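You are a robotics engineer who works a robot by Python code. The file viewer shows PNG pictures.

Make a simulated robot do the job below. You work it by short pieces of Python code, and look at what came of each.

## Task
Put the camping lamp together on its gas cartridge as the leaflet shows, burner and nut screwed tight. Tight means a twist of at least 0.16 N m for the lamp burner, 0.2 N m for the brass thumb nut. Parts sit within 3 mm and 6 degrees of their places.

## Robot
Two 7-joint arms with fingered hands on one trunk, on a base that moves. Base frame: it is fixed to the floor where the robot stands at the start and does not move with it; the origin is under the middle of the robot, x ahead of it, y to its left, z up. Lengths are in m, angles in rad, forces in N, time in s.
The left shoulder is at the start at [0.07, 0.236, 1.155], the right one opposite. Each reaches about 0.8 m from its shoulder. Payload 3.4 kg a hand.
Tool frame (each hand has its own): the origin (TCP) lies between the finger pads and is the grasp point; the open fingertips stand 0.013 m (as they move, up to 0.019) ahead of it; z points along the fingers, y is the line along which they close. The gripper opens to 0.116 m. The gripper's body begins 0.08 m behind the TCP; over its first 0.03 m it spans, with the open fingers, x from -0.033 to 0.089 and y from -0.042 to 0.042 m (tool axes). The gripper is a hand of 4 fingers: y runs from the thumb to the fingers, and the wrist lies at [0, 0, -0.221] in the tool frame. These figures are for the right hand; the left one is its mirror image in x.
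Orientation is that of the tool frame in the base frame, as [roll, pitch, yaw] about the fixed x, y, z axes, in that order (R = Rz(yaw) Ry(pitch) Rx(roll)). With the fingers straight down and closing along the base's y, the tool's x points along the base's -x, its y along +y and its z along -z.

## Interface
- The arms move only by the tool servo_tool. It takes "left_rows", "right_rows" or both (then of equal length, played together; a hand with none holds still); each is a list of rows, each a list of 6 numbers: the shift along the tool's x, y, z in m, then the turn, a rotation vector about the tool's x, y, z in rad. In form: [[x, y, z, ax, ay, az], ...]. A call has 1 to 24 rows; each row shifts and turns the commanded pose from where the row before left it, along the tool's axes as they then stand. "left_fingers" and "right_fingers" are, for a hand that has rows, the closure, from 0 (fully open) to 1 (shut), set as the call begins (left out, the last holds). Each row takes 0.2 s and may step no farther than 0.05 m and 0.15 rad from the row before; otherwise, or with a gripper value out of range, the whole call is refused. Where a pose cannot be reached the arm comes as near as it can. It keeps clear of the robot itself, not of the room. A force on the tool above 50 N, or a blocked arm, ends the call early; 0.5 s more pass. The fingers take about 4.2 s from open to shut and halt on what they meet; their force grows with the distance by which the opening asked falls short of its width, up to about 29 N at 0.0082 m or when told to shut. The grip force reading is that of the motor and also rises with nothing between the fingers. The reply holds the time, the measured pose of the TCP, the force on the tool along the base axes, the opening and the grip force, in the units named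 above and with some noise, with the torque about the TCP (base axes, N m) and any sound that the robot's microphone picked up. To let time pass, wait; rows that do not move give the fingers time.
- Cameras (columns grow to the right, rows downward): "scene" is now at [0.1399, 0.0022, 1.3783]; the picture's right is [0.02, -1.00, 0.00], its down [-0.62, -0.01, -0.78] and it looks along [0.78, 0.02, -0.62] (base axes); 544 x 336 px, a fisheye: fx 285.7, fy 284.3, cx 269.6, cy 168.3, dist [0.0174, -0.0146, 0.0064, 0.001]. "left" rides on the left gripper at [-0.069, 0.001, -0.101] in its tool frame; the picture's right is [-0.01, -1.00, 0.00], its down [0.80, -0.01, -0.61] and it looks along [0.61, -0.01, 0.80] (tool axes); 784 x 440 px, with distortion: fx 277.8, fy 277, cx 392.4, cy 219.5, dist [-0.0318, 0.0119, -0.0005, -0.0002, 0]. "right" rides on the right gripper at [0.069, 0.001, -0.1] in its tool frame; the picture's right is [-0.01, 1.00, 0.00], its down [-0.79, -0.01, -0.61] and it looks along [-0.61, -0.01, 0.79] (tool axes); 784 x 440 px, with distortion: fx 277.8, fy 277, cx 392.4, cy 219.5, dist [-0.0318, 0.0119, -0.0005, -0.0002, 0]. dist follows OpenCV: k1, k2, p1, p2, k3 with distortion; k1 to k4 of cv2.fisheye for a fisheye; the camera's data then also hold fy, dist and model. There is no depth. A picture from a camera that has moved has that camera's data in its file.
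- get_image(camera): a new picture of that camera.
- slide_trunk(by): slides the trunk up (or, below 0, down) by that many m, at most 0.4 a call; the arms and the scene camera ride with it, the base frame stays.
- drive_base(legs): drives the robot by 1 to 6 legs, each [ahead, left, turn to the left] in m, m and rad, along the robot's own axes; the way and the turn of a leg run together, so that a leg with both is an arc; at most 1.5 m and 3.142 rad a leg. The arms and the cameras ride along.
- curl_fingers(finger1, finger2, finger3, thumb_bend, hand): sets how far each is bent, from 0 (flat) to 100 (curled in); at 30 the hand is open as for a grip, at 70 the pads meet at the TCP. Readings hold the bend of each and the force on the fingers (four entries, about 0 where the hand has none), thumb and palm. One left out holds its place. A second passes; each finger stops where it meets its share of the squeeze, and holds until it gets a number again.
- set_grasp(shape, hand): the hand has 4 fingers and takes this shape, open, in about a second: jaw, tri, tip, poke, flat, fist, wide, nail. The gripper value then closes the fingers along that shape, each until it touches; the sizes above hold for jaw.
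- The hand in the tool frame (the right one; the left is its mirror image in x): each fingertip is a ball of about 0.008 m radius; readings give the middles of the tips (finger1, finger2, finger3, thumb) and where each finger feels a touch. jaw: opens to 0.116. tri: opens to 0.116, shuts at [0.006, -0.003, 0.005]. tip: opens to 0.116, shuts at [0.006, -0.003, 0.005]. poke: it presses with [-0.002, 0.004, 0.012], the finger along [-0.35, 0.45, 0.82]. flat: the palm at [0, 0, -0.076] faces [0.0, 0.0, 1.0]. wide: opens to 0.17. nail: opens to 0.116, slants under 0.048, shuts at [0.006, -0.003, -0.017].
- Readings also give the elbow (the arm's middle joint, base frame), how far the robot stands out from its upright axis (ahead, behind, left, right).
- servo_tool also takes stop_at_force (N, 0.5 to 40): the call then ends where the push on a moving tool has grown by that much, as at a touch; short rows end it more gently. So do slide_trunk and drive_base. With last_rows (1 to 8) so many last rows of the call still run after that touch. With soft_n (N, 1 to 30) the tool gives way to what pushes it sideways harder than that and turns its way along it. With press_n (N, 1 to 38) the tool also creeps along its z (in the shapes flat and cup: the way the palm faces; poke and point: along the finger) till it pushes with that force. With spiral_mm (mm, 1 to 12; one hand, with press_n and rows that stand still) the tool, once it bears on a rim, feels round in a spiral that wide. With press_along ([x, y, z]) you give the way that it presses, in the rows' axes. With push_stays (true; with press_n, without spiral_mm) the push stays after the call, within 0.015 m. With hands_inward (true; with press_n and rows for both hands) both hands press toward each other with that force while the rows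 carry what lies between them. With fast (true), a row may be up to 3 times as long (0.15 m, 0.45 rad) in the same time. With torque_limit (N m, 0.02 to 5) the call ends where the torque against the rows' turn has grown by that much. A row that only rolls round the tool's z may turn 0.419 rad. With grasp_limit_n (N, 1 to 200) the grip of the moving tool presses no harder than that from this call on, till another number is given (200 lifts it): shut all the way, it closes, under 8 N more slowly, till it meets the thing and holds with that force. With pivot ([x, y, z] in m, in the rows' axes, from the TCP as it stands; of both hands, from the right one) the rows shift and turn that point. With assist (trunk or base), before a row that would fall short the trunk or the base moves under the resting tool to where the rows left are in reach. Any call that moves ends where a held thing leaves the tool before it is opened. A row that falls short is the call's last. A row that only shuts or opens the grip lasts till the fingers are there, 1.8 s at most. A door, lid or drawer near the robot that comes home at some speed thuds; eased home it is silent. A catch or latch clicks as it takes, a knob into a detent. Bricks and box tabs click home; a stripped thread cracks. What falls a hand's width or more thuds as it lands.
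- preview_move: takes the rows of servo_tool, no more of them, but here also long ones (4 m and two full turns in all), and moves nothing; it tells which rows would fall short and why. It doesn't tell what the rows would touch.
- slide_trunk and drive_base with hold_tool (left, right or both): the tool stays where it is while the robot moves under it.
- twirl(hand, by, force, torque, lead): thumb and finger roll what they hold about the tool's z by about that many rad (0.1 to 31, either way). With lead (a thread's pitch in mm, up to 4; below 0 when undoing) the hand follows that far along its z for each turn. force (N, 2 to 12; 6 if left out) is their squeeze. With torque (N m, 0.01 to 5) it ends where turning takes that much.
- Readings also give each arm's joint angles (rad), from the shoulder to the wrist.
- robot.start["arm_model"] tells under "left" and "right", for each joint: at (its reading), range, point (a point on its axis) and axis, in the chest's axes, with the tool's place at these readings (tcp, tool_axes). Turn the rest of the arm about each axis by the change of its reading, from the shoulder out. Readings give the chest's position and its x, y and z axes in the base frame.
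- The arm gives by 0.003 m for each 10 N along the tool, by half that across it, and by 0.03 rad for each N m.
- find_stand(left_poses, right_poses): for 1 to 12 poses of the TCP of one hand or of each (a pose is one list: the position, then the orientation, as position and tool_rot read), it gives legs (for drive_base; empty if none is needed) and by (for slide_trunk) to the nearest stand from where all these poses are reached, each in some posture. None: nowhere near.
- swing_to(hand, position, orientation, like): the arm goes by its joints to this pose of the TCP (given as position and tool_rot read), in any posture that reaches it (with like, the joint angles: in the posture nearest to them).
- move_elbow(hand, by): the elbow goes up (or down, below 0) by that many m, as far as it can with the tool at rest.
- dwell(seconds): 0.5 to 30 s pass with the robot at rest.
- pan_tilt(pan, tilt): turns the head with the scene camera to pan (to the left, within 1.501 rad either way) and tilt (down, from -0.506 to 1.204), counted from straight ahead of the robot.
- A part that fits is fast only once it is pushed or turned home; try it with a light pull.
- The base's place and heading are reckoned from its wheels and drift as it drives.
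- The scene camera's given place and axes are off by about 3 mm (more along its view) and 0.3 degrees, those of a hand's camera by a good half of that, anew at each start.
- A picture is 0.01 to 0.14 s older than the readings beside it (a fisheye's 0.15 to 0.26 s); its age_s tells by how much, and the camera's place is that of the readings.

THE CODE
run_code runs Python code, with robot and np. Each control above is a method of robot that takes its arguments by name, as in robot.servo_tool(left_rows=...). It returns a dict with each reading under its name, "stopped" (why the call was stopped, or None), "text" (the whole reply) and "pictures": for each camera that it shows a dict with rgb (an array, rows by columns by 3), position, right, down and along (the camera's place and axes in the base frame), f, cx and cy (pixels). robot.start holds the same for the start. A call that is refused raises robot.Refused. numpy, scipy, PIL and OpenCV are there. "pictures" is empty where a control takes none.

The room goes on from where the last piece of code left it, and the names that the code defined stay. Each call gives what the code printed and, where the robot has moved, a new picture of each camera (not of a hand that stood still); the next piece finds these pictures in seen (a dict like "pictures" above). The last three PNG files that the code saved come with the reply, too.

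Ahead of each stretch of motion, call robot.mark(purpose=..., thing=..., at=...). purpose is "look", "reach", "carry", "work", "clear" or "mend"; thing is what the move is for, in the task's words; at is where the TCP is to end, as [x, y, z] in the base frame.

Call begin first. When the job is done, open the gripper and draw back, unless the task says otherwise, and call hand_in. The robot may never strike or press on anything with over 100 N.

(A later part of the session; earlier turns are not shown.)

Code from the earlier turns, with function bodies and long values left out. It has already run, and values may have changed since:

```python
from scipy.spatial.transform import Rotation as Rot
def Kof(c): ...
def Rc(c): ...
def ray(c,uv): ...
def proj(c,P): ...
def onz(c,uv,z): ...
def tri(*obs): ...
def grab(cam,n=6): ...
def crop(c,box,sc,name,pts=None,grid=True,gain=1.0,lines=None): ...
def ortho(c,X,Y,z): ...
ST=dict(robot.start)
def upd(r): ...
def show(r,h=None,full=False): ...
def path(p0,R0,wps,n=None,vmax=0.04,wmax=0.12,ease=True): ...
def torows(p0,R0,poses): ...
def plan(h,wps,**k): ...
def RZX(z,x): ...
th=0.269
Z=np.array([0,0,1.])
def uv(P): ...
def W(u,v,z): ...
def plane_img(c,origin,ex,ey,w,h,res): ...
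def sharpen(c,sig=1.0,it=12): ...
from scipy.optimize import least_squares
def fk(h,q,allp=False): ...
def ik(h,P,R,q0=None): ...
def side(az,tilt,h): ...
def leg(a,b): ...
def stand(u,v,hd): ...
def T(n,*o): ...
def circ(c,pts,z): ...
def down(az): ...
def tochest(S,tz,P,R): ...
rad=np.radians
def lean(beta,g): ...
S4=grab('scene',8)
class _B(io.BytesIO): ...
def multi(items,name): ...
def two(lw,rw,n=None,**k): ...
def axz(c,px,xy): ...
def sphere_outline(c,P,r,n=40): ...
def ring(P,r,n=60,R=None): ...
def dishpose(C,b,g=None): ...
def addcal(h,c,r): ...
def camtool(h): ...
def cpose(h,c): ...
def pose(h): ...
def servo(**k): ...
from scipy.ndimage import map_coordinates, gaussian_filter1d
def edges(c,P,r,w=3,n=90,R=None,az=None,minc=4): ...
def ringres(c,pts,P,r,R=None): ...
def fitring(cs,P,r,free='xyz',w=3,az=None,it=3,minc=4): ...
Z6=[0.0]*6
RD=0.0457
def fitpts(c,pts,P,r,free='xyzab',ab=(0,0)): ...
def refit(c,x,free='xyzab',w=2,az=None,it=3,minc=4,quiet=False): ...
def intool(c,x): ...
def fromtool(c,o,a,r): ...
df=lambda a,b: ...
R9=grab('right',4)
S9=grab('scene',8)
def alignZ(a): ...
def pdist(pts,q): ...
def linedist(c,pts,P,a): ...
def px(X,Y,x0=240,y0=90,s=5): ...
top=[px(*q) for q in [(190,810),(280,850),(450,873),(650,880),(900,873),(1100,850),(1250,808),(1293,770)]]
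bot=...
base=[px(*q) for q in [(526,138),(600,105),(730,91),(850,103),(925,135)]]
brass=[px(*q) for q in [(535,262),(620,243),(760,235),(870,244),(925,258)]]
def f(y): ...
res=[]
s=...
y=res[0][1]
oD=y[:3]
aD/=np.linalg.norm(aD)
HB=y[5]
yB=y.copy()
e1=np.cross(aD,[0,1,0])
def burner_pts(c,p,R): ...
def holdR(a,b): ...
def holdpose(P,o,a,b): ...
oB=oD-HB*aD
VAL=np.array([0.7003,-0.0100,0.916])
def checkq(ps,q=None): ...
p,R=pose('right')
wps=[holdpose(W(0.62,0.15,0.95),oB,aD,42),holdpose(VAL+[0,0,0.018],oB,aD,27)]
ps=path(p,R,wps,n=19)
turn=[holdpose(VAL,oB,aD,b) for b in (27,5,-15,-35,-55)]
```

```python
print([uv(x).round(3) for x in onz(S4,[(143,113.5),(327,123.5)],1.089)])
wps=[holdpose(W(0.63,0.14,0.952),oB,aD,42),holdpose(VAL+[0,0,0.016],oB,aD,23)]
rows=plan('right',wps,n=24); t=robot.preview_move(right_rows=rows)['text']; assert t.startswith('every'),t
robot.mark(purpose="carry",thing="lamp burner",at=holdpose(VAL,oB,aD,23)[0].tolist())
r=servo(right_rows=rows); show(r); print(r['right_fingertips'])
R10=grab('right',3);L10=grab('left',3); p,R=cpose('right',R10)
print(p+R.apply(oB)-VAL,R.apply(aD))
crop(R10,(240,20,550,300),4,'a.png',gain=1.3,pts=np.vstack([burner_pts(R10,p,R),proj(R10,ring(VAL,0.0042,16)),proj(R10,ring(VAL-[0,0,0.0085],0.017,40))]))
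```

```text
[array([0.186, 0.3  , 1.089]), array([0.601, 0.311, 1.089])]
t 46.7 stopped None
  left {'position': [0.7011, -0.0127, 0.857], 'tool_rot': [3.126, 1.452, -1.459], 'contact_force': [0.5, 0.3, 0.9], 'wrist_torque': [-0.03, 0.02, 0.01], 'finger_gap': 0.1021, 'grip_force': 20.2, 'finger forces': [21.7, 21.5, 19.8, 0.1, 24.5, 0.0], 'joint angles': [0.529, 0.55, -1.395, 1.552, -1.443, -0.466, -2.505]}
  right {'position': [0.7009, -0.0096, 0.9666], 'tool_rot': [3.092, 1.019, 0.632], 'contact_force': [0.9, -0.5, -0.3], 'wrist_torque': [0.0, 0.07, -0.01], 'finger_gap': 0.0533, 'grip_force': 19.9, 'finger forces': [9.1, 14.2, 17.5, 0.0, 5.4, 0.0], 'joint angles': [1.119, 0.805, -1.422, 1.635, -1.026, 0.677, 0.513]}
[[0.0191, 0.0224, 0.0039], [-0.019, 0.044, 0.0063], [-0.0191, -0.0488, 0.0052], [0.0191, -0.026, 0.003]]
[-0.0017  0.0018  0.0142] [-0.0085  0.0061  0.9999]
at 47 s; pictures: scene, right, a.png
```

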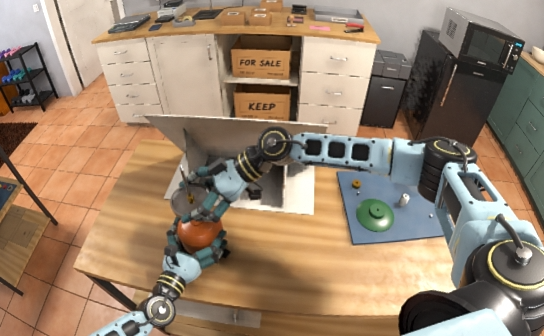

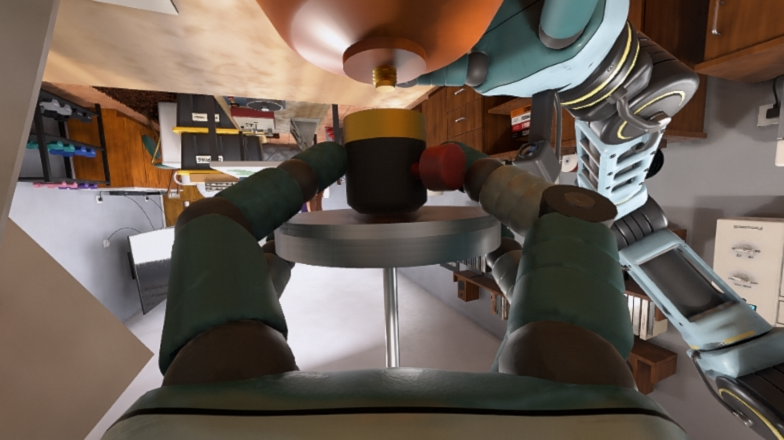

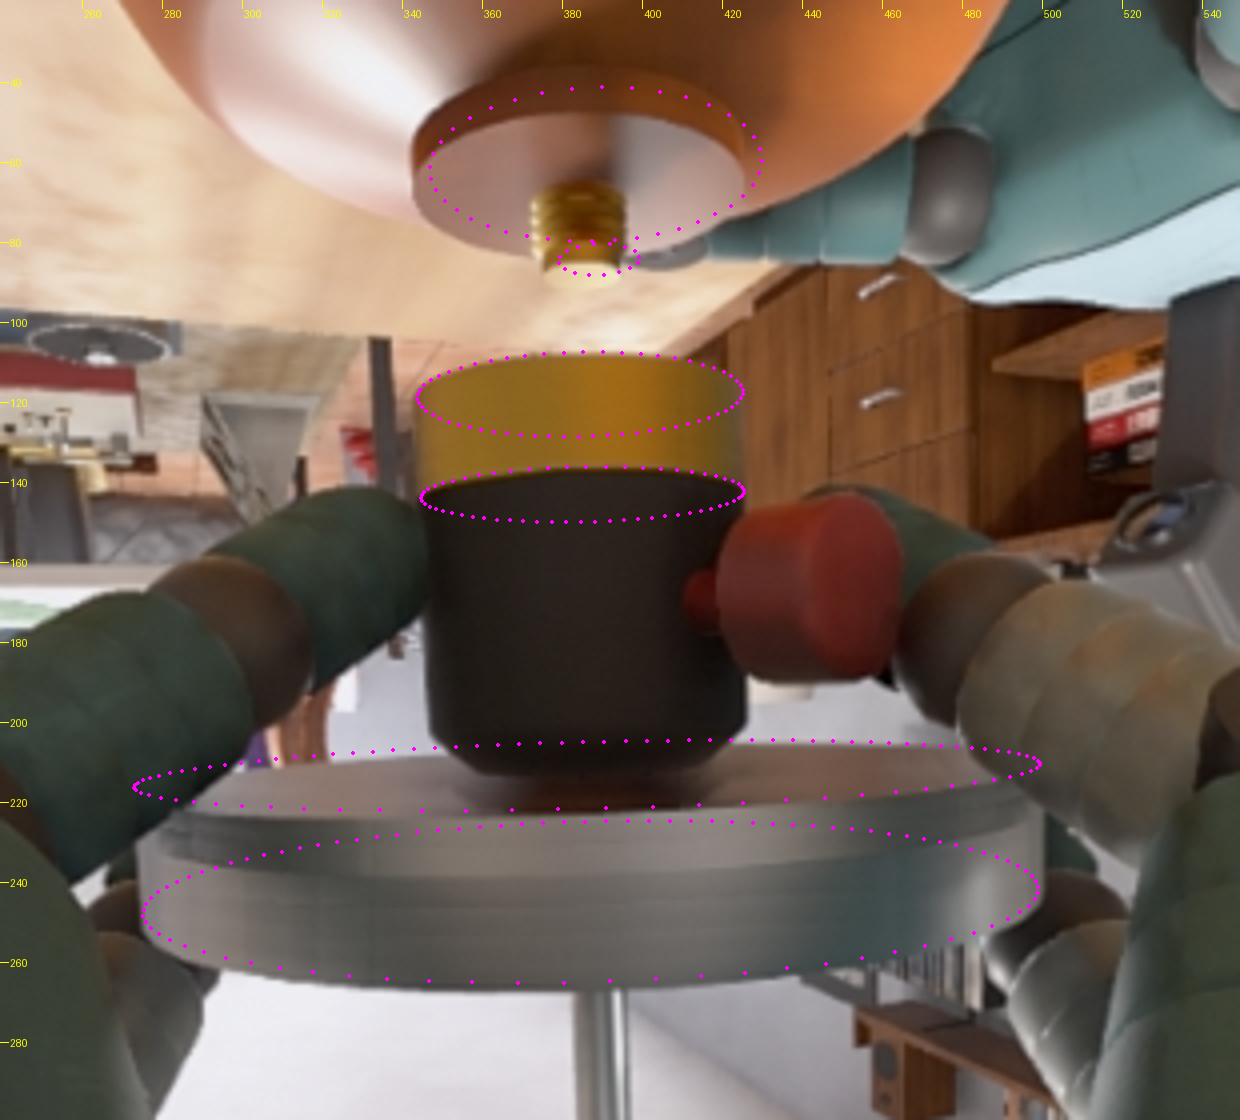

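```python
def fitmodel(c,rings,P,a,w=3,it=4,sil=(),lines=(),minc=3):
    """rings: (s,r,az range). returns P,a in base frame"""
    P=np.array(P);a=np.array(a)
    for k in range(it):
        Q=alignZ(a); E=[edges(c,P+s_*a,r_,w if k==0 else 2,R=Q,az=az,minc=minc) for s_,r_,az in rings]
        def f(y):
            aa=a+np.r_[y[3:5],0]; aa/=np.linalg.norm(aa); Q=alignZ(aa); PP=P+y[:3]
            o=[pdist(e,proj(c,ring(PP+s_*aa,r_,180,Q))) for e,(s_,r_,az) in zip(E,rings) if len(e)]
            o+=[5000*(np.abs(linedist(c,q,PP,aa))-r_) for q,r_ in sil]+[5000*linedist(c,q,PP,aa) for q in lines]
            return np.concatenate(o)
        s=least_squares(f,np.zeros(5),x_scale=[.001]*3+[.01]*2,loss='cauchy',f_scale=0.5); P=P+s.x[:3]; a=a+np.r_[s.x[3:5],0]; a/=np.linalg.norm(a)
    print('model',P,'tilt',np.degrees(a[:2]).round(2),[len(e) for e in E],'med %.2f'%np.median(np.abs(s.fun)))
    return P,a,E
BR=[(0,RD,(0,85)),(-0.012,RD,(0,60)),(-0.012,RD,(115,150)),(-0.0503,0.017,(0,85)),(-0.0402,0.017,(0,80))]
P,a,E=fitmodel(R10,BR,p+R.apply(oD),R.apply(aD),sil=[([(273.5,238),(500.5,232)],RD),([(343.5,130),(425.3,130)],0.017)],lines=[[(389.8,275),(391.5,365)]])
oD=R.inv().apply(P-p); aD=R.inv().apply(a); oB=oD-HB*aD; print(oD,aD,'bottom',P-HB*a)
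xb=fitpts(R10,[(342,65),(355,53),(384,47),(412,52),(426,64),(412,77),(355,78)],VAL-[0,0,0.0085],0.017,'xyz'); xb,e=refit(R10,xb,'xyz')
xl=fitpts(L10,[(342,77),(360,89.5),(396,94.5),(430,90),(447,77),(425,64),(365,64)],VAL-[0,0,0.0085],0.017,'xyz'); xl,el=refit(L10,xl,'xyz',3)
print(tri((R10,(384.5,88)),(L10,(395,47))),tri((R10,proj(R10,xb[:3])),(L10,proj(L10,xl[:3]))))
multi([(R10,(320,30,450,150),6,dict(pts=np.vstack([e]+E[3:]))),(L10,(330,0,465,120),6,dict(pts=el))],'a.png')
```

```text
model [ 0.6994 -0.0072  0.981 ] tilt [0.03 0.05] [39, 24, 17, 41, 40] med 0.19
[-0.0111 -0.0018 -0.0099] [-0.8504  0.0268 -0.5254] bottom [ 0.6994 -0.0073  0.9307]
ring [ 0.6994 -0.0084  0.9097] r 0.0170 tilt [0. 0.] n 85 med 0.10
ring [ 0.7004 -0.0081  0.9084] r 0.0170 tilt [0. 0.] n 85 med 0.10
(array([ 0.7001, -0.0079,  0.9171]), [0.0007, 0.0007]) (array([ 0.7   , -0.0084,  0.9092]), [0.0008, 0.0008])
at 47 s; pictures: a.png
```

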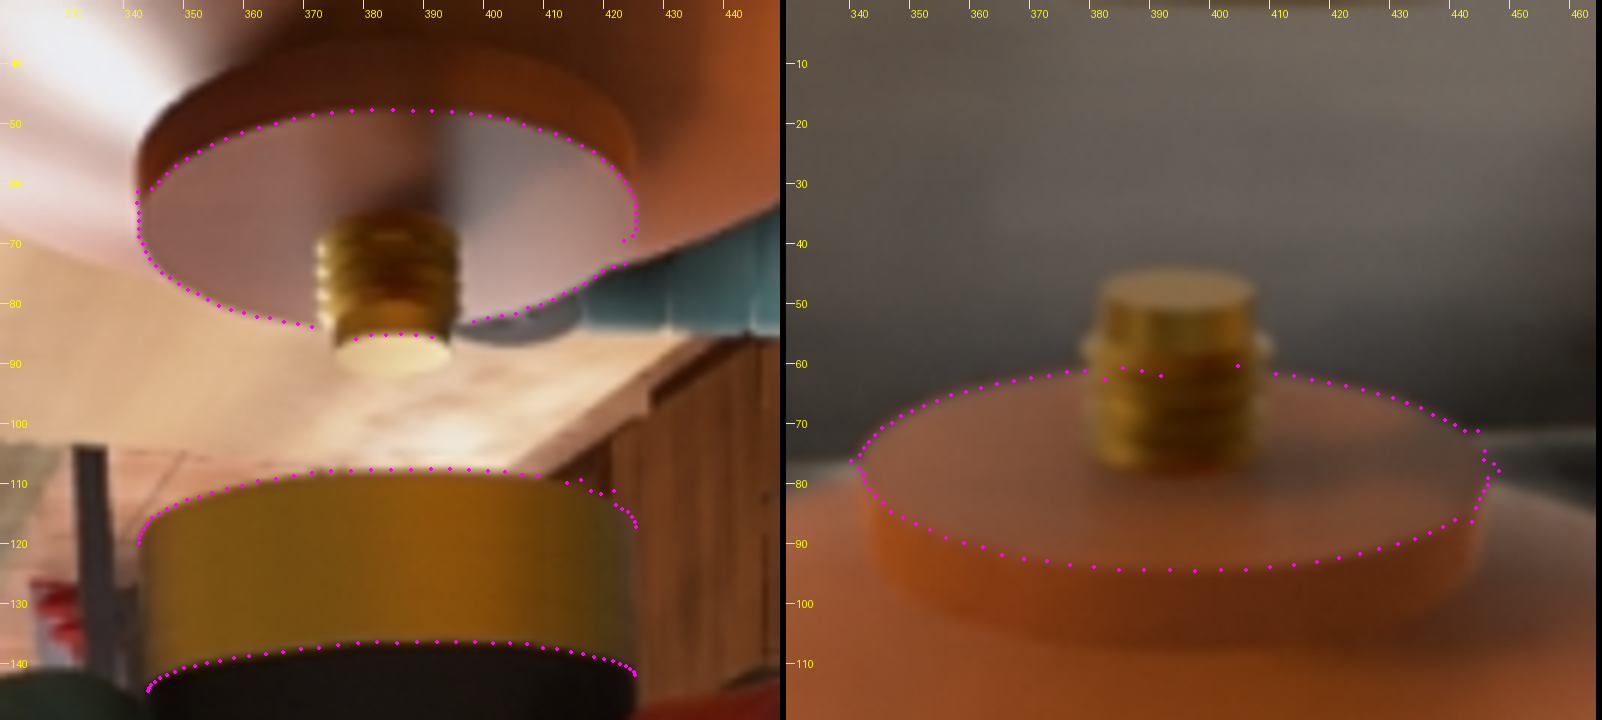

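```python
def shift(d,n=3,h='right',still=0,rot=None,**k):
    p,R=pose(h); d=np.array(d,float)
    rows=torows(p,R,path(p,R,[(p+d,R if rot is None else rot*R)],n=n))+[Z6]*still
    return servo(**{h+'_rows':rows},**k)
r=shift([0,-0.0011,-0.0105],3,still=3); show(r,'right'); F0=np.array(r['right_mean force']); print(F0)
def look_burner():
    global Rb_,Lb_
    Rb_=grab('right',2);Lb_=grab('left',2); p,R=cpose('right',Rb_)
    P,a,E=fitmodel(Rb_,BR,p+R.apply(oD),R.apply(aD),w=2)
    print('bottom',P-HB*a,'by hand',p+R.apply(oB),R.inv().apply(P-p),R.inv().apply(a))
    x,e=refit(Rb_,xb,'xyz',3,az=(0,100))
    multi([(Rb_,(320,50,450,170),6,dict(pts=e,gain=1.3)),(Lb_,(330,0,465,120),6,dict(gain=1.5))],'a.png')
look_burner()
```

```text
t 48.6 stopped None
  right {'position': [0.7, -0.0123, 0.9562], 'tool_rot': [3.097, 1.019, 0.634], 'contact_force': [-0.7, 0.3, -1.3], 'wrist_torque': [0.0, -0.02, 0.0], 'finger_gap': 0.0532, 'grip_force': 19.7, 'finger forces': [11.7, 16.2, 23.4, 0.1, 4.8, 0.0], 'joint angles': [1.098, 0.794, -1.428, 1.623, -1.031, 0.66, 0.496]}
[-0.01 -0.06 -1.73]
model [ 0.7003 -0.0091  0.9708] tilt [ 0.1  -0.11] [39, 26, 18, 41, 40] med 0.19
bottom [ 0.7002 -0.009   0.9205] by hand [ 0.6998 -0.0094  0.9204] [-0.0109 -0.0018 -0.0104] [-0.8515  0.0273 -0.5237]
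ring [ 0.7003 -0.0077  0.9107] r 0.0170 tilt [0. 0.] n 49 med 0.10
at 49 s; pictures: scene, right, a.png
```

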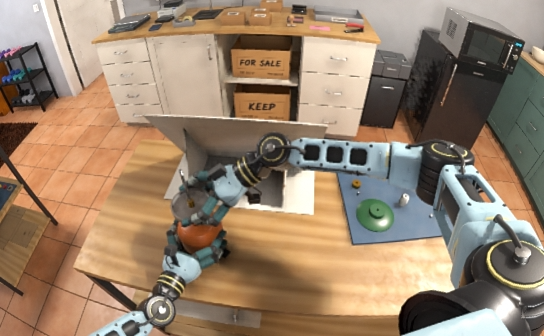

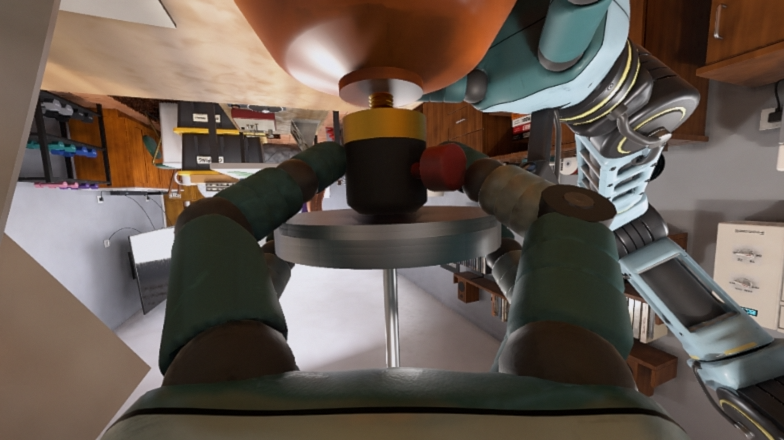

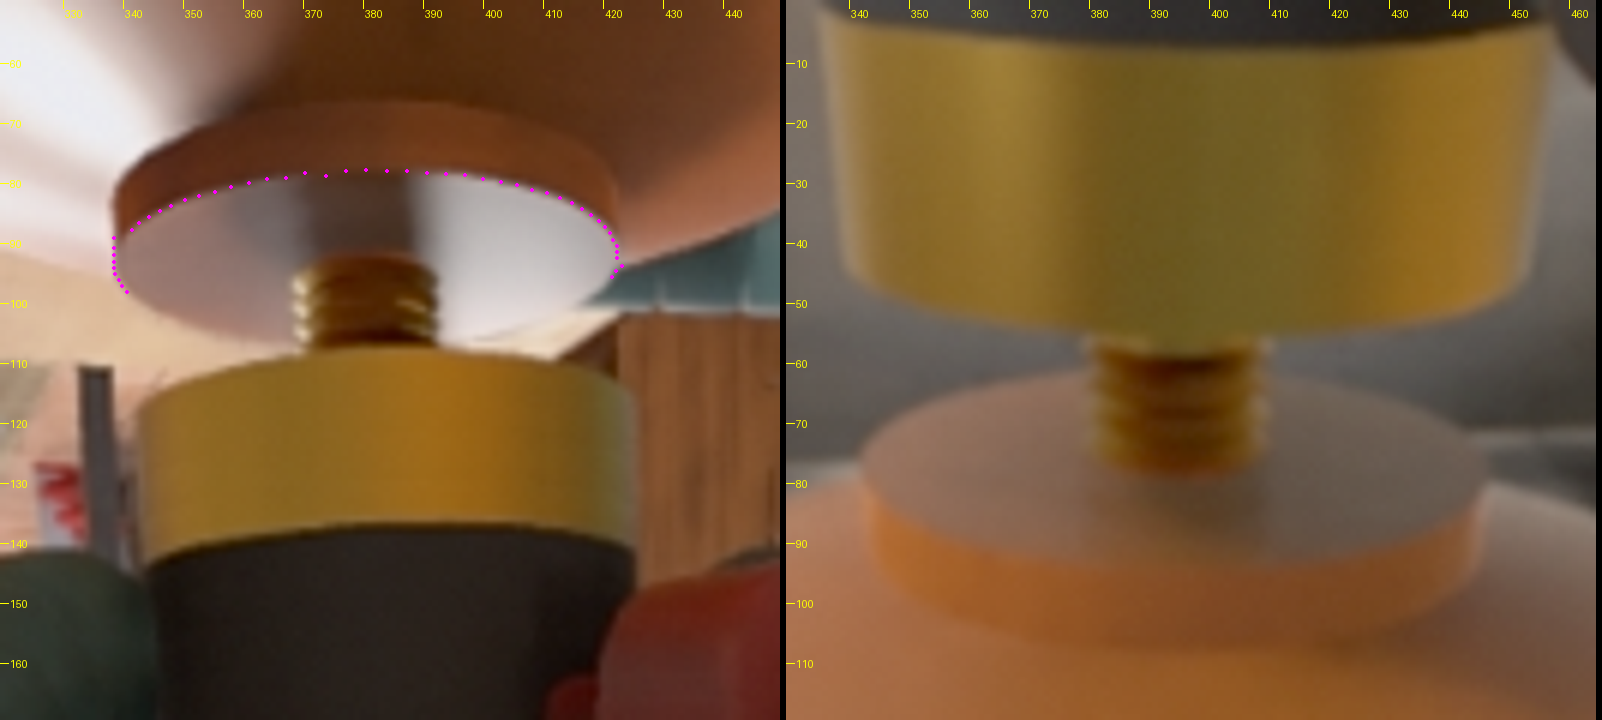

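```python
p,R=pose('right')
ps=[(p+[-0.0002,0.0008,-0.0007],R)]+[(p+[-0.0002,0.0008,-0.0007-0.001*i],R) for i in range(1,9)]
r=servo(right_rows=torows(p,R,ps),stop_at_force=3); show(r); print([l for l in r['text'].split('\n') if not l.startswith(('left','right','chest','trunk','robot','stands','head'))])
def extra(r): print([l for l in r['text'].split('\n') if not l.startswith(('left','right','chest','trunk','robot','stands','head','time_s'))])
look_burner()
def leftbase():
    best=None
    for z in np.arange(0.906,0.922,0.001):
        try:
            x,e=refit(Lb_,np.r_[xl[:2],z+0.0101,0.017,0,0],'xz',2,az=(0,65),quiet=True,minc=5)
            col=Lb_['rgb'][max(int(e[:,1].max())-4,0),395].astype(int)
            if len(e)>24 and abs(col[0]-col[2])<30: best=x
        except Exception as ex: pass
    print('left cam: gap %.4f  dx %.4f'%(best[2]-0.0101-xl[2],best[0]-xl[0]))
leftbase()
```

```text
t 50.9 stopped stopped in row 9 (right hand): the force on the tool changed by as much as was asked; the commanded pose now lies on the row's line, as far along as the tool got
  left {'position': [0.7014, -0.0126, 0.8571], 'tool_rot': [3.121, 1.451, -1.467], 'contact_force': [1.7, 0.1, -0.3], 'wrist_torque': [-0.01, 0.03, -0.02], 'finger_gap': 0.1021, 'grip_force': 20.2, 'finger forces': [21.6, 20.9, 20.2, 0.0, 25.2, 0.0], 'joint angles': [0.529, 0.55, -1.395, 1.553, -1.44, -0.464, -2.51]}
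  right {'position': [0.6997, -0.0116, 0.949], 'tool_rot': [3.091, 1.02, 0.63], 'contact_force': [-3.3, -0.3, -2.1], 'wrist_torque': [-0.1, -0.02, 0.03], 'finger_gap': 0.0534, 'grip_force': 20.3, 'finger forces': [11.7, 16.4, 23.7, 0.1, 4.7, 0.1], 'joint angles': [1.082, 0.789, -1.424, 1.609, -1.025, 0.66, 0.473]}
['time_s: 50.9', "stopped in row 9 (right hand): the force on the tool changed by as much as was asked; the commanded pose now lies on the row's line, as far along as the tool got"]
model [ 0.7021 -0.0081  0.9646] tilt [0.05 0.01] [42, 27, 18, 43, 39] med 0.19
bottom [ 0.702  -0.0081  0.9143] by hand [ 0.7018 -0.0089  0.9141] [-0.0109 -0.0022 -0.0105] [-0.8511  0.0263 -0.5243]
ring [ 0.7023 -0.008   0.9111] r 0.0170 tilt [0. 0.] n 48 med 0.12
left cam: gap 0.0032  dx 0.0006
at 51 s; pictures: scene, right, a.png
```

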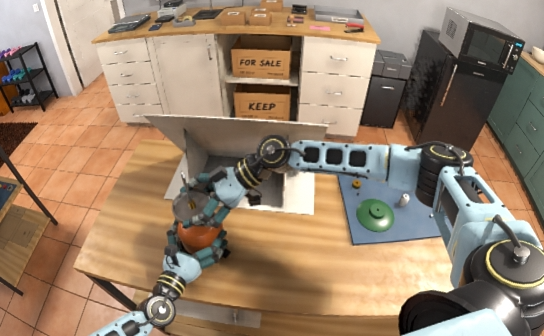

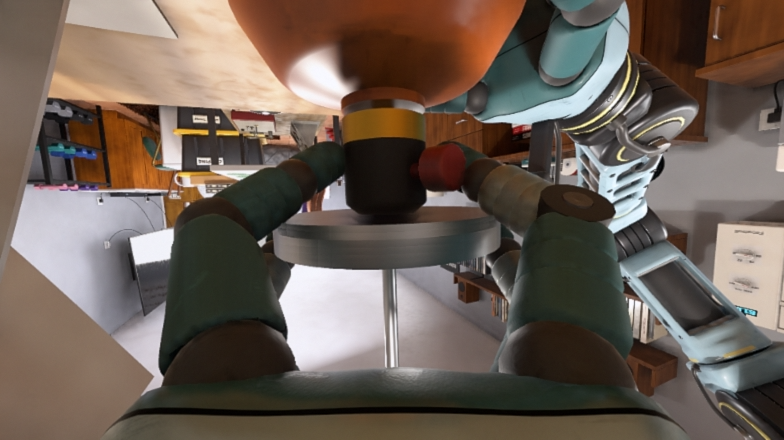

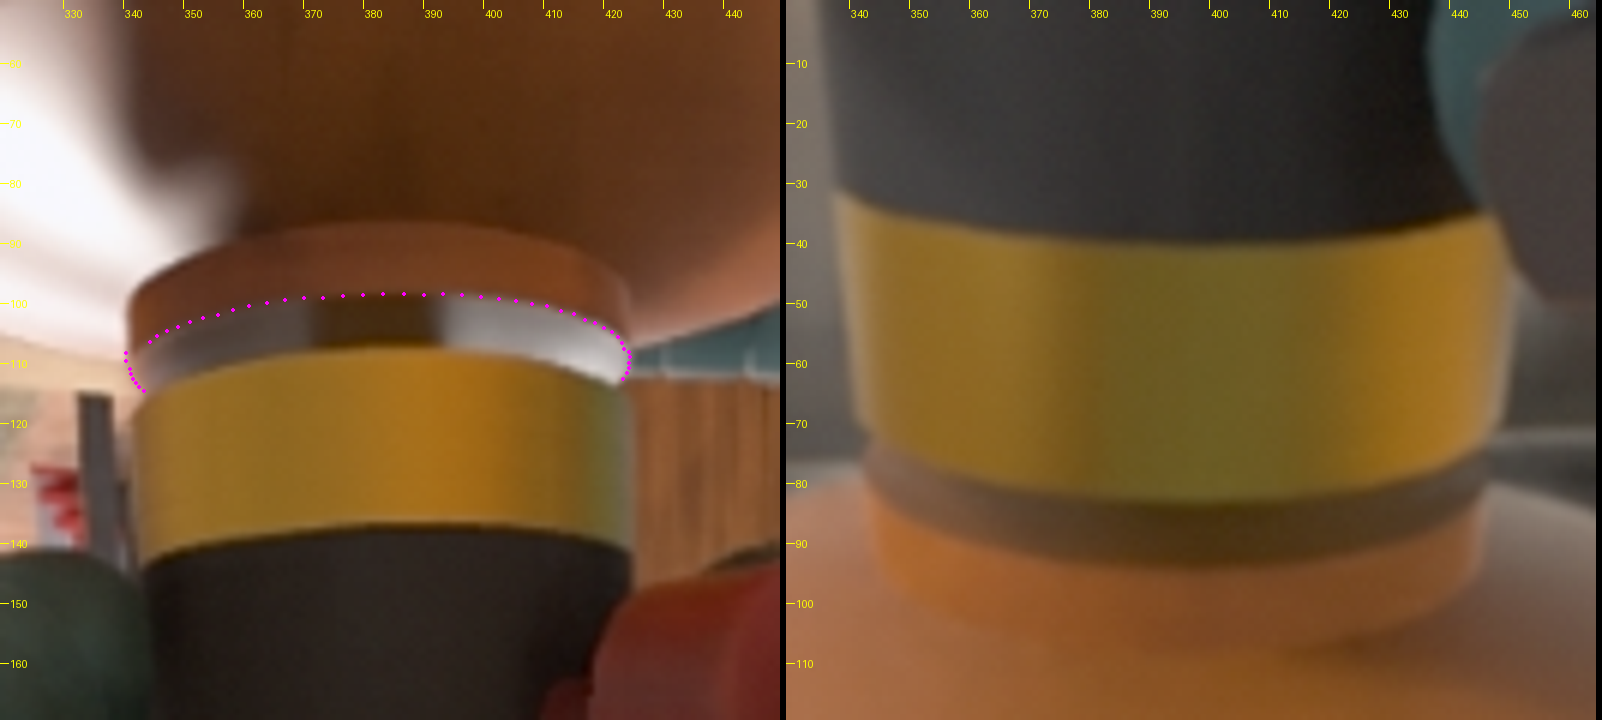

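```python
robot.mark(purpose="work",thing="lamp burner",at=[0.70,-0.011,0.947])
p,R=pose('right'); dn=R.inv().apply([0,0,-1.0]).tolist()
rows=torows(p,R,[(p+[-0.0013,0,0],R)])+[Z6]*5
r=servo(right_rows=rows,press_n=3,press_along=dn); show(r); extra(r); print(r.get('right_mean force'),r.get('left_mean force'))
look_burner(); leftbase()
```

```text
t 52.7 stopped None
  left {'position': [0.7015, -0.0125, 0.8571], 'tool_rot': [3.125, 1.452, -1.461], 'contact_force': [2.8, 1.2, -0.1], 'wrist_torque': [-0.01, -0.05, -0.01], 'finger_gap': 0.102, 'grip_force': 19.2, 'finger forces': [21.1, 20.5, 19.8, 0.0, 24.8, 0.0], 'joint angles': [0.529, 0.55, -1.395, 1.552, -1.44, -0.466, -2.508]}
  right {'position': [0.6995, -0.0115, 0.9487], 'tool_rot': [3.089, 1.018, 0.631], 'contact_force': [-3.9, -1.4, 1.5], 'wrist_torque': [-0.11, -0.06, 0.04], 'finger_gap': 0.0526, 'grip_force': 20.4, 'finger forces': [12.0, 16.3, 23.6, 0.0, 5.4, 0.0], 'joint angles': [1.08, 0.785, -1.422, 1.604, -1.023, 0.663, 0.471]}
[]
[-2.84, -1.08, 1.63] [2.26, 1.13, -0.16]
model [ 0.7021 -0.0083  0.9646] tilt [ 0.03 -0.01] [40, 26, 17, 42, 39] med 0.20
bottom [ 0.7021 -0.0083  0.9142] by hand [ 0.7016 -0.0088  0.9138] [-0.0112 -0.0019 -0.0107] [-0.8512  0.0269 -0.5241]
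ring [ 0.7026 -0.0079  0.9112] r 0.0170 tilt [0. 0.] n 49 med 0.12
left cam: gap 0.0031  dx 0.0005
at 53 s; pictures: scene, a.png
```

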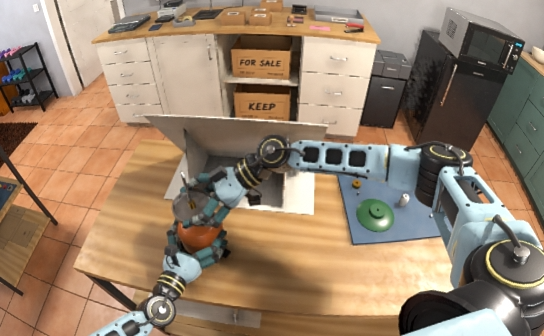

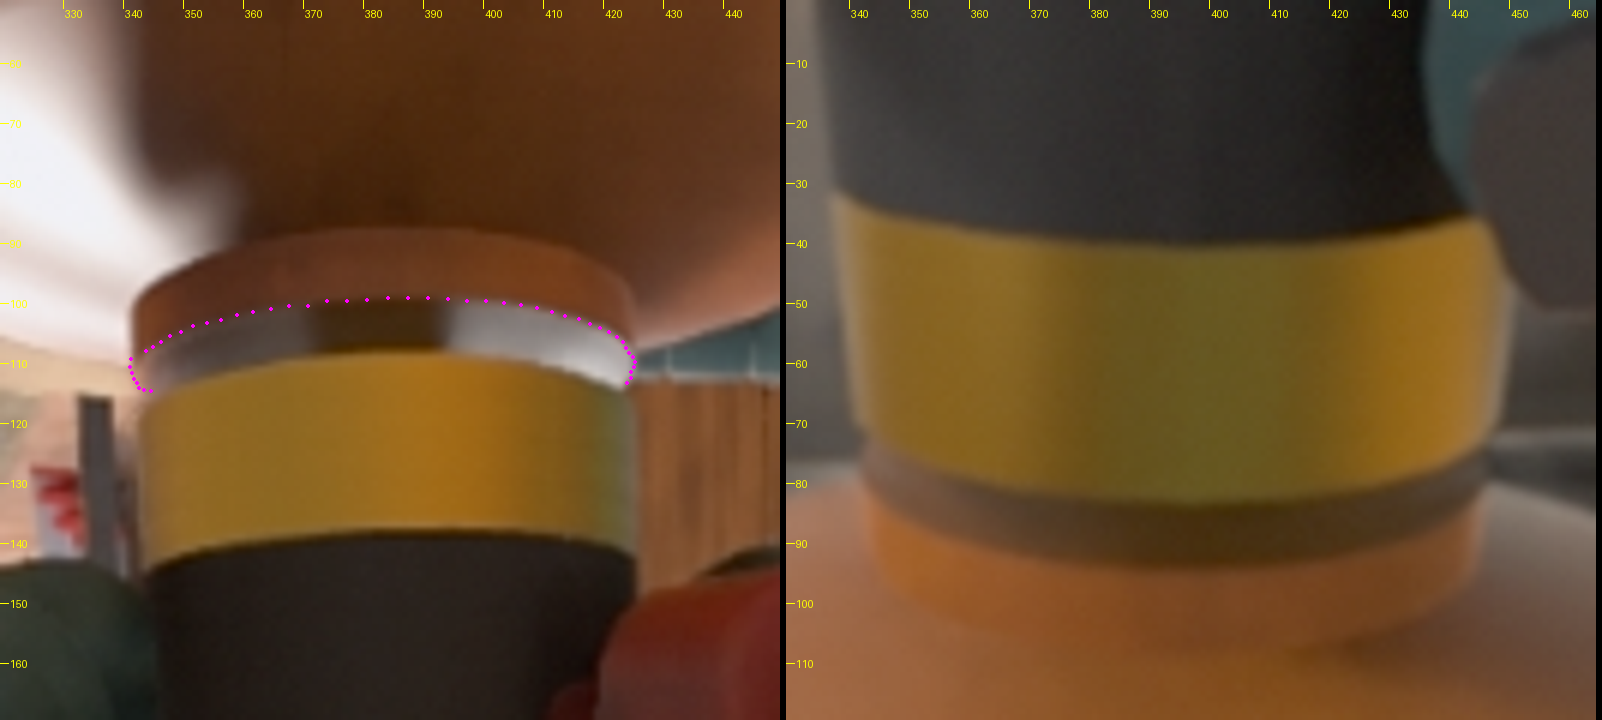

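```python
def turnrows(ang,n,piv,ax,drift=(0,0,0)):
    """turn by ang about tool-frame axis ax through piv; drift in base frame"""
    p,R=pose('right'); w=np.ones(n)
    if n>=5: w[0]=w[-1]=0.5
    t=np.cumsum(w)/w.sum(); C=p+R.apply(piv); ps=[]
    for s_ in t:
        Q=R*Rot.from_rotvec(np.array(ax)*ang*s_); ps.append((C+np.array(drift)*s_-Q.apply(piv),Q))
    return torows(p,R,ps)
rows=turnrows(rad(60),12,oB,-aD,drift=(-0.001,-0.0003,0))+[Z6]*2
t=robot.preview_move(right_rows=rows)['text']; assert t.startswith('every'),t
r=servo(right_rows=rows,press_n=2.5,press_along=(-aD).tolist(),torque_limit=0.25); show(r); extra(r); print(r.get('right_mean force'),r.get('left_mean force'))
Rb_=grab('right',2);Lb_=grab('left',2); leftbase()
multi([(Rb_,(320,50,450,170),6,dict(gain=1.3)),(Lb_,(330,0,465,120),6,dict(gain=1.5))],'a.png')
```

```text
t 55.3 stopped None
  left {'position': [0.7015, -0.0129, 0.8573], 'tool_rot': [3.112, 1.452, -1.471], 'contact_force': [2.3, 0.3, 0.4], 'wrist_torque': [-0.02, 0.0, -0.06], 'finger_gap': 0.1015, 'grip_force': 20.0, 'finger forces': [20.7, 20.6, 19.9, 0.0, 24.3, 0.0], 'joint angles': [0.529, 0.55, -1.395, 1.552, -1.442, -0.464, -2.508]}
  right {'position': [0.6966, -0.0108, 0.948], 'tool_rot': [3.088, 1.025, -0.173], 'contact_force': [-3.0, 0.4, -0.8], 'wrist_torque': [-0.01, -0.01, 0.03], 'finger_gap': 0.0533, 'grip_force': 19.9, 'finger forces': [10.5, 16.0, 21.3, 0.1, 4.9, 0.1], 'joint angles': [0.522, 0.688, -1.004, 2.061, -2.878, 0.812, 2.243]}
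[]
None None
Traceback (most recent call last):
  File "code42", line 13, in <module>
    Rb_=grab('right',2);Lb_=grab('left',2); leftbase()
                                            ~~~~~~~~^^
  File "code40", line 15, in leftbase
    print('left cam: gap %.4f  dx %.4f'%(best[2]-0.0101-xl[2],best[0]-xl[0]))
                                         ~~~~^^^
TypeError: 'NoneType' object is not subscriptable
at 55 s; pictures: scene, right
```

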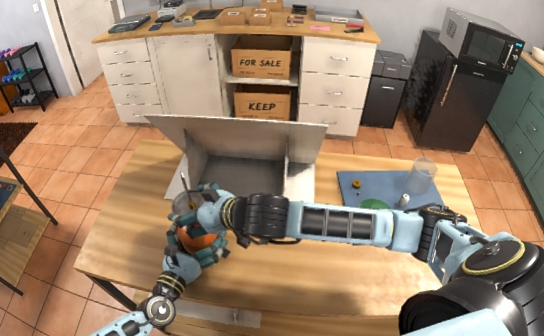

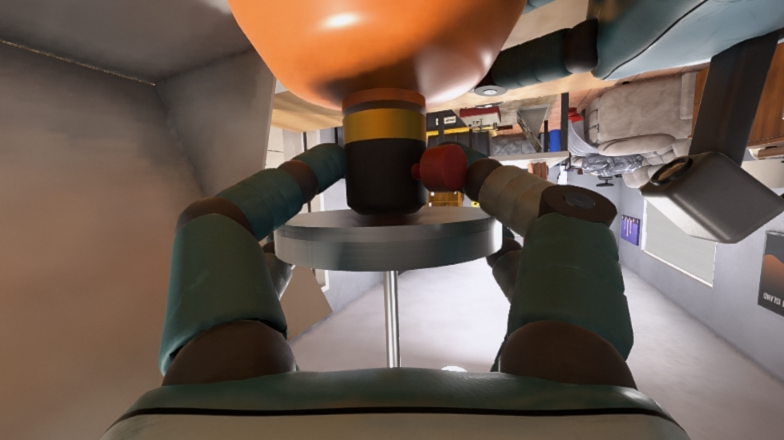

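```python
print(r['text'])
multi([(Rb_,(320,50,450,170),6,dict(gain=1.3)),(Lb_,(330,0,465,120),6,dict(gain=1.5))],'a.png')
```

```text
time_s: 55.3
left_position: [0.7015, -0.0129, 0.8573]
left_tool_rot: [3.112, 1.452, -1.471]
left_contact_force: [2.3, 0.3, 0.4]
left_wrist_torque: [-0.02, 0.0, -0.06]
left_finger_gap: 0.1015
left_grip_force: 20.0
left_shape: wide
left_bend: [34.0, 34.0, 36.0, 36.0]
left_finger forces: [20.7, 20.6, 19.9, 0.0, 24.3, 0.0]
left_fingertips: [[-0.019, 0.0611, 0.0048], [0.0188, 0.0602, 0.0054], [0.0183, -0.057, 0.0055], [-0.0193, -0.0569, 0.0049]]
left_touch: [[-0.0191, 0.0556, -0.0035], [0.0192, 0.0546, -0.0021], [0.0185, -0.0518, 0.002], [-0.0187, -0.0524, -0.0025]]
left_joint angles: [0.529, 0.55, -1.395, 1.552, -1.442, -0.464, -2.508]
left_elbow: [0.6754, -0.4983, 1.0177]
right_position: [0.6966, -0.0108, 0.948]
right_tool_rot: [3.088, 1.025, -0.173]
right_contact_force: [-3.0, 0.4, -0.8]
right_wrist_torque: [-0.01, -0.01, 0.03]
right_finger_gap: 0.0533
right_grip_force: 19.9
right_shape: jaw
right_bend: [61.0, 45.0, 42.0, 56.0]
right_finger forces: [10.5, 16.0, 21.3, 0.1, 4.9, 0.1]
right_fingertips: [[0.0191, 0.0224, 0.0039], [-0.0194, 0.0438, 0.0051], [-0.0191, -0.0488, 0.0052], [0.0182, -0.0257, 0.0026]]
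right_touch: [[0.0214, 0.0253, -0.0128], [-0.0178, 0.0385, 0.0039], [-0.0169, -0.0467, -0.003], [0.018, -0.0196, 0.0053]]
right_joint angles: [0.522, 0.688, -1.004, 2.061, -2.878, 0.812, 2.243]
right_elbow: [1.1779, 0.0459, 1.0382]
right hand out of reach, approached as far as the arm can: row 9 (row 9: joint 5 at its end (1 is at the shoulder); short by 0.0 m and 0.0 rad)
right joints allow a turn about the tool's z of: [1.745, -5.061]
trunk travel left (down, up): [-0.736, 0.204]
robot x, y, heading: [1.0615, -0.3723, 2.403]
stands out: [0.566, 0.263, 0.424, 0.463]
chest position: [1.0593, -0.3706, 1.2291]
chest axes: [[-0.7391, 0.6736, -0.0025], [-0.6736, -0.7391, -0.0001], [-0.0019, 0.0016, 1.0]]
head pan, tilt: [-0.421, 0.798]
at 55 s; pictures: a.png
```

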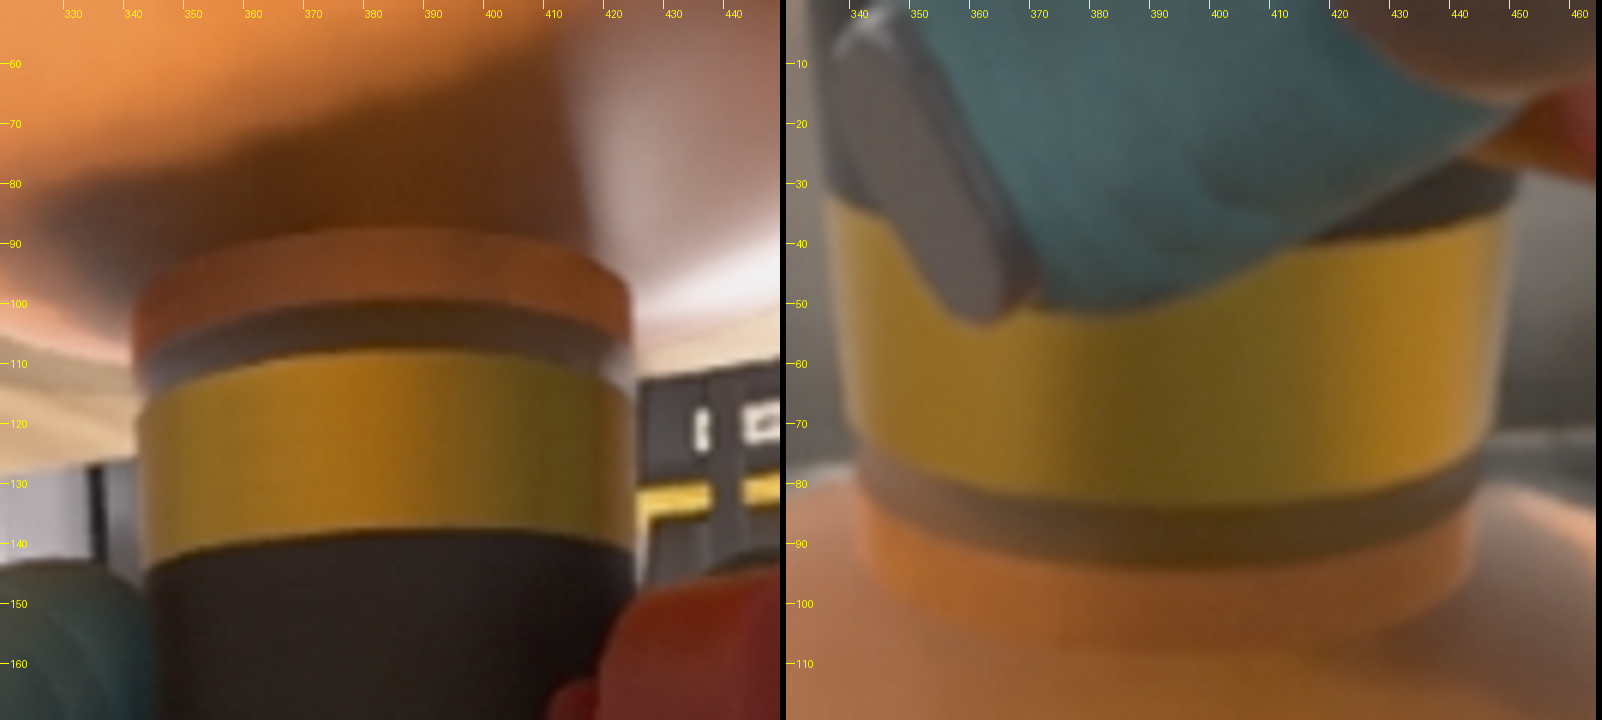

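```python
def gap_px(c=None):
    c=grab('left',3) if c is None else c
    a=c['rgb'][60:112,388:402].astype(float).mean(1); s_=np.arange(0,51,0.05)
    pr=np.stack([np.interp(s_,np.arange(len(a)),a[:,k]) for k in range(3)],1); g=np.linalg.norm(gaussian_filter1d(pr,12,axis=0,order=1),axis=1)*20
    pk=[(round(60+s_[i],2),round(g[i],1)) for i in range(1,len(g)-1) if g[i]>g[i-1] and g[i]>=g[i+1] and g[i]>3]
    print('edges',[(float(a),float(b)) for a,b in pk]); return c
gap_px()
lc=Lb_['position']; print(lc,np.linalg.norm(lc[:2]-xl[:2]),proj(Rb_,lc))
pL,RL=pose('left'); ny=RL.apply([0,1,0])
for q in [(643,192),(650,178),(686,156),(710,152),(735,242),(783,205)]:
    d=ray(Rb_,q)
    o=[]
    for yy in (-0.014,0,0.014):
        X=Rb_['position']+d*((lc+yy*ny-Rb_['position'])@ny/(d@ny)); o.append((round(float(np.linalg.norm(X[:2]-xl[:2])),3),round(float(X[2]),3)))
    print(q,o)
crop(Rb_,(520,100,784,290),5,'a.png',pts=proj(Rb_,lc),gain=1.4)
p,R=pose('right'); P,a,E=fitmodel(Rb_,BR,p+R.apply(oD),R.apply(aD),w=2); print(P,p+R.apply(oD))
AX=np.array([0.7000,-0.0085,0]); PC=np.array([-0.019,0,0.003]); G2=rad(14)
def spose(b,z,g=None,ax=None): R=lean(th+rad(b),G2 if g is None else g); return ((AX if ax is None else ax)+[0,0,z]-R.apply(PC),R)
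ps=[spose(-10,0.960,rad(40)),spose(20,0.958)]+[spose(b,0.958) for b in range(45,266,25)]+[spose(b,0.958) for b in range(220,-81,-25)]
print(len(ps),robot.preview_move(right_rows=torows(p,R,ps))['text']); checkq(ps[:11])
```

```text
edges [(83.7, 9.0), (94.75, 13.7), (108.55, 5.3)]
[ 0.7121 -0.1045  0.9372] 0.09708417620066105 [656.3931 162.0765]
(643, 192) [(0.087, 0.947), (0.094, 0.947), (0.102, 0.948)]
(650, 178) [(0.089, 0.943), (0.096, 0.942), (0.104, 0.942)]
(686, 156) [(0.097, 0.937), (0.105, 0.936), (0.115, 0.935)]
(710, 152) [(0.103, 0.936), (0.111, 0.935), (0.122, 0.934)]
(735, 242) [(0.11, 0.961), (0.12, 0.964), (0.131, 0.967)]
(783, 205) [(0.119, 0.951), (0.13, 0.952), (0.142, 0.953)]
model [ 0.6988 -0.011   0.965 ] tilt [ 0.26 -0.04] [40, 24, 18, 43, 40] med 0.19
[ 0.6988 -0.011   0.965 ] [ 0.6979 -0.0109  0.9646]
24 every row is in reach
right fingertips at the last pose, as now bent (base frame): [[0.699, -0.048, 0.947], [0.663, -0.024, 0.954], [0.747, 0.015, 0.954], [0.742, -0.027, 0.947]]
[ 0.77  0.7  -1.03  1.98 -2.29  1.08  1.82] 0.0 elbow [0.798 0.112 1.078] wrist [0.494 0.123 1.119]
[ 1.07  0.43 -1.1   1.55 -1.94  1.56  1.18] 0.0 elbow [0.705 0.133 1.118] wrist [0.406 0.175 1.171]
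[ 1.13  0.36 -1.11  1.37 -1.84  1.6   0.67] 0.0 elbow [0.685 0.132 1.128] wrist [0.389 0.201 1.171]
[ 1.2   0.26 -1.15  1.16 -1.79  1.67  0.17] 0.0 elbow [0.655 0.127 1.142] wrist [0.363 0.218 1.171]
[ 1.33  0.15 -1.32  0.94 -1.66  1.68 -0.32] 0.0 elbow [0.621 0.119 1.171] wrist [0.332 0.222 1.171]
[ 1.37  0.   -1.37  0.74 -1.68  1.74 -0.79] 0.0 elbow [0.587 0.099 1.182] wrist [0.302 0.213 1.171]
[ 1.4  -0.1  -1.43  0.64 -1.71  1.76 -1.23] 0.0 elbow [0.564 0.081 1.189] wrist [0.279 0.192 1.171]
[ 1.43 -0.12 -1.53  0.71 -1.71  1.75 -1.58] 0.0 elbow [0.561 0.078 1.194] wrist [0.267 0.163 1.171]
[ 1.46 -0.07 -1.6   0.89 -1.71  1.72 -1.87] 0.0 elbow [0.57  0.088 1.199] wrist [0.268 0.131 1.171]
[ 1.5   0.01 -1.66  1.12 -1.73  1.66 -2.16] 0.0 elbow [0.587 0.103 1.207] wrist [0.282 0.103 1.171]
[ 1.61  0.09 -1.81  1.33 -1.67  1.51 -2.46] 0.0 elbow [0.605 0.117 1.234] wrist [0.307 0.084 1.171]
at 55 s; pictures: scene, a.png
```

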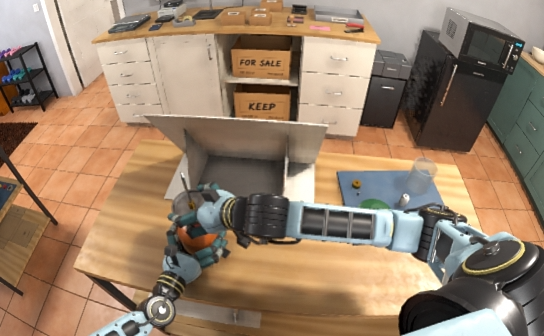

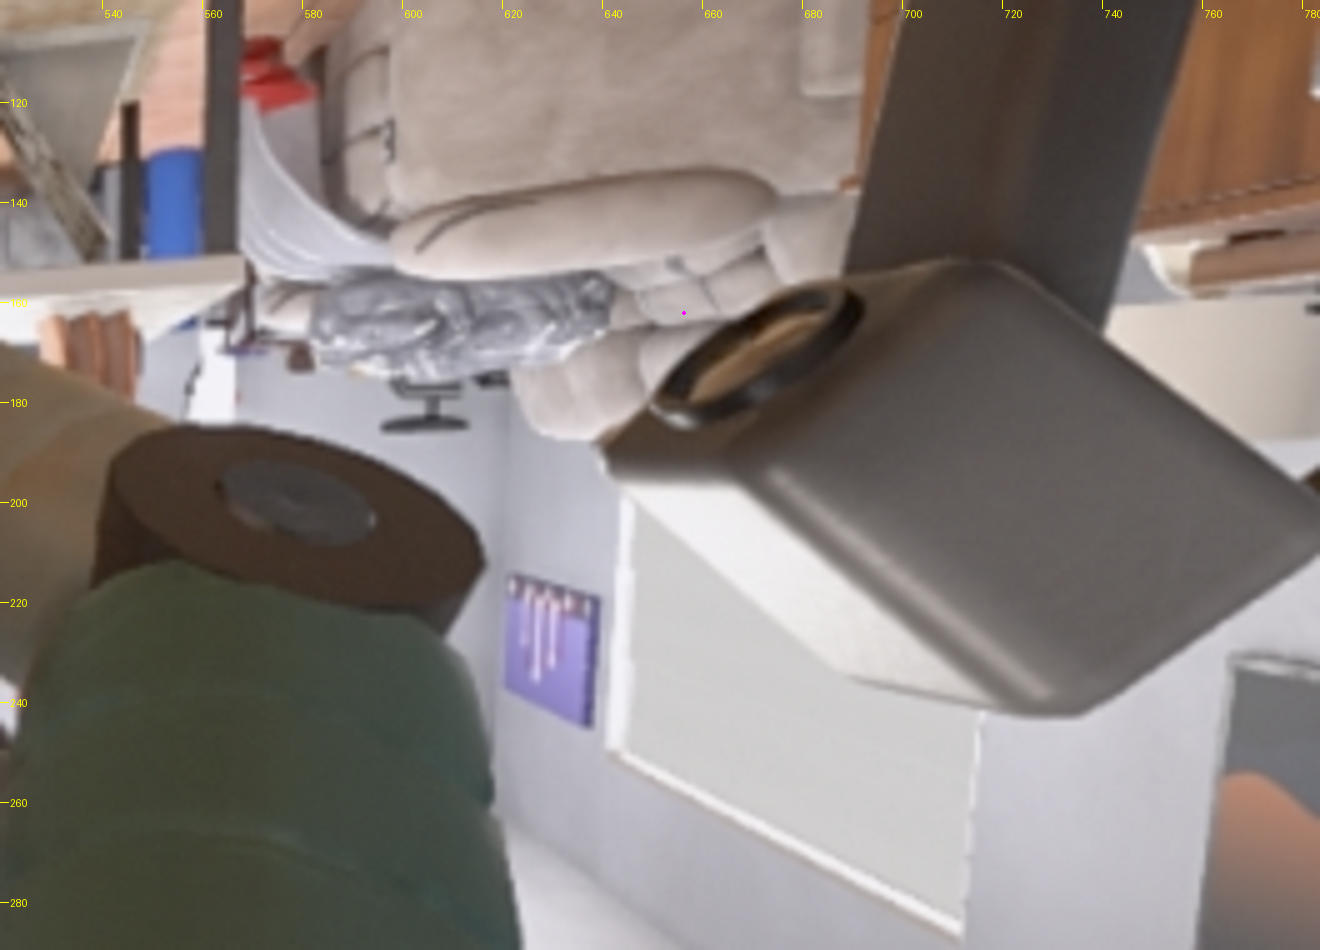

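```python
cl=lambda gap:float(np.clip(1-gap/0.116,0,1))
r=servo(right_rows=[Z6]*4,right_fingers=cl(0.104)); show(r); print(r['right_fingertips'],r.get('right_mean force')); extra(r)
Lb_=gap_px(); Rb_=grab('right',2); p,R=pose('right'); P,a,E=fitmodel(Rb_,BR,P,a,w=4)
crop(Rb_,(240,70,550,300),4,'a.png',gain=1.3,pts=np.vstack([e for e in E if len(e)]))
```

```text
t 57.6 stopped None
  left {'position': [0.7014, -0.0129, 0.8571], 'tool_rot': [3.129, 1.453, -1.456], 'contact_force': [0.8, -0.4, -0.2], 'wrist_torque': [-0.04, -0.03, 0.01], 'finger_gap': 0.1015, 'grip_force': 20.2, 'finger forces': [21.3, 20.9, 19.6, 0.0, 24.0, 0.1], 'joint angles': [0.529, 0.55, -1.393, 1.55, -1.44, -0.464, -2.506]}
  right {'position': [0.6982, -0.0105, 0.9471], 'tool_rot': [3.09, 1.026, -0.176], 'contact_force': [0.4, -0.4, -0.6], 'wrist_torque': [-0.02, 0.04, 0.02], 'finger_gap': 0.1038, 'grip_force': 0.0, 'finger forces': [0.0, 0.0, 0.0, 0.1, 0.0, 0.1], 'joint angles': [0.356, 0.59, -0.824, 2.061, -2.859, 0.85, 2.053]}
[[0.0193, 0.0597, 0.004], [-0.0188, 0.0599, 0.0056], [-0.0195, -0.0599, 0.0054], [0.0189, -0.0597, 0.0054]] [-0.56, 0.39, -0.01]
[]
edges [(83.9, 7.0), (94.75, 15.7), (108.7, 5.8)]
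model [ 0.6999 -0.01    0.9639] tilt [0.06 0.06] [38, 29, 18, 42, 40] med 0.17
at 58 s; pictures: scene, right, a.png
```

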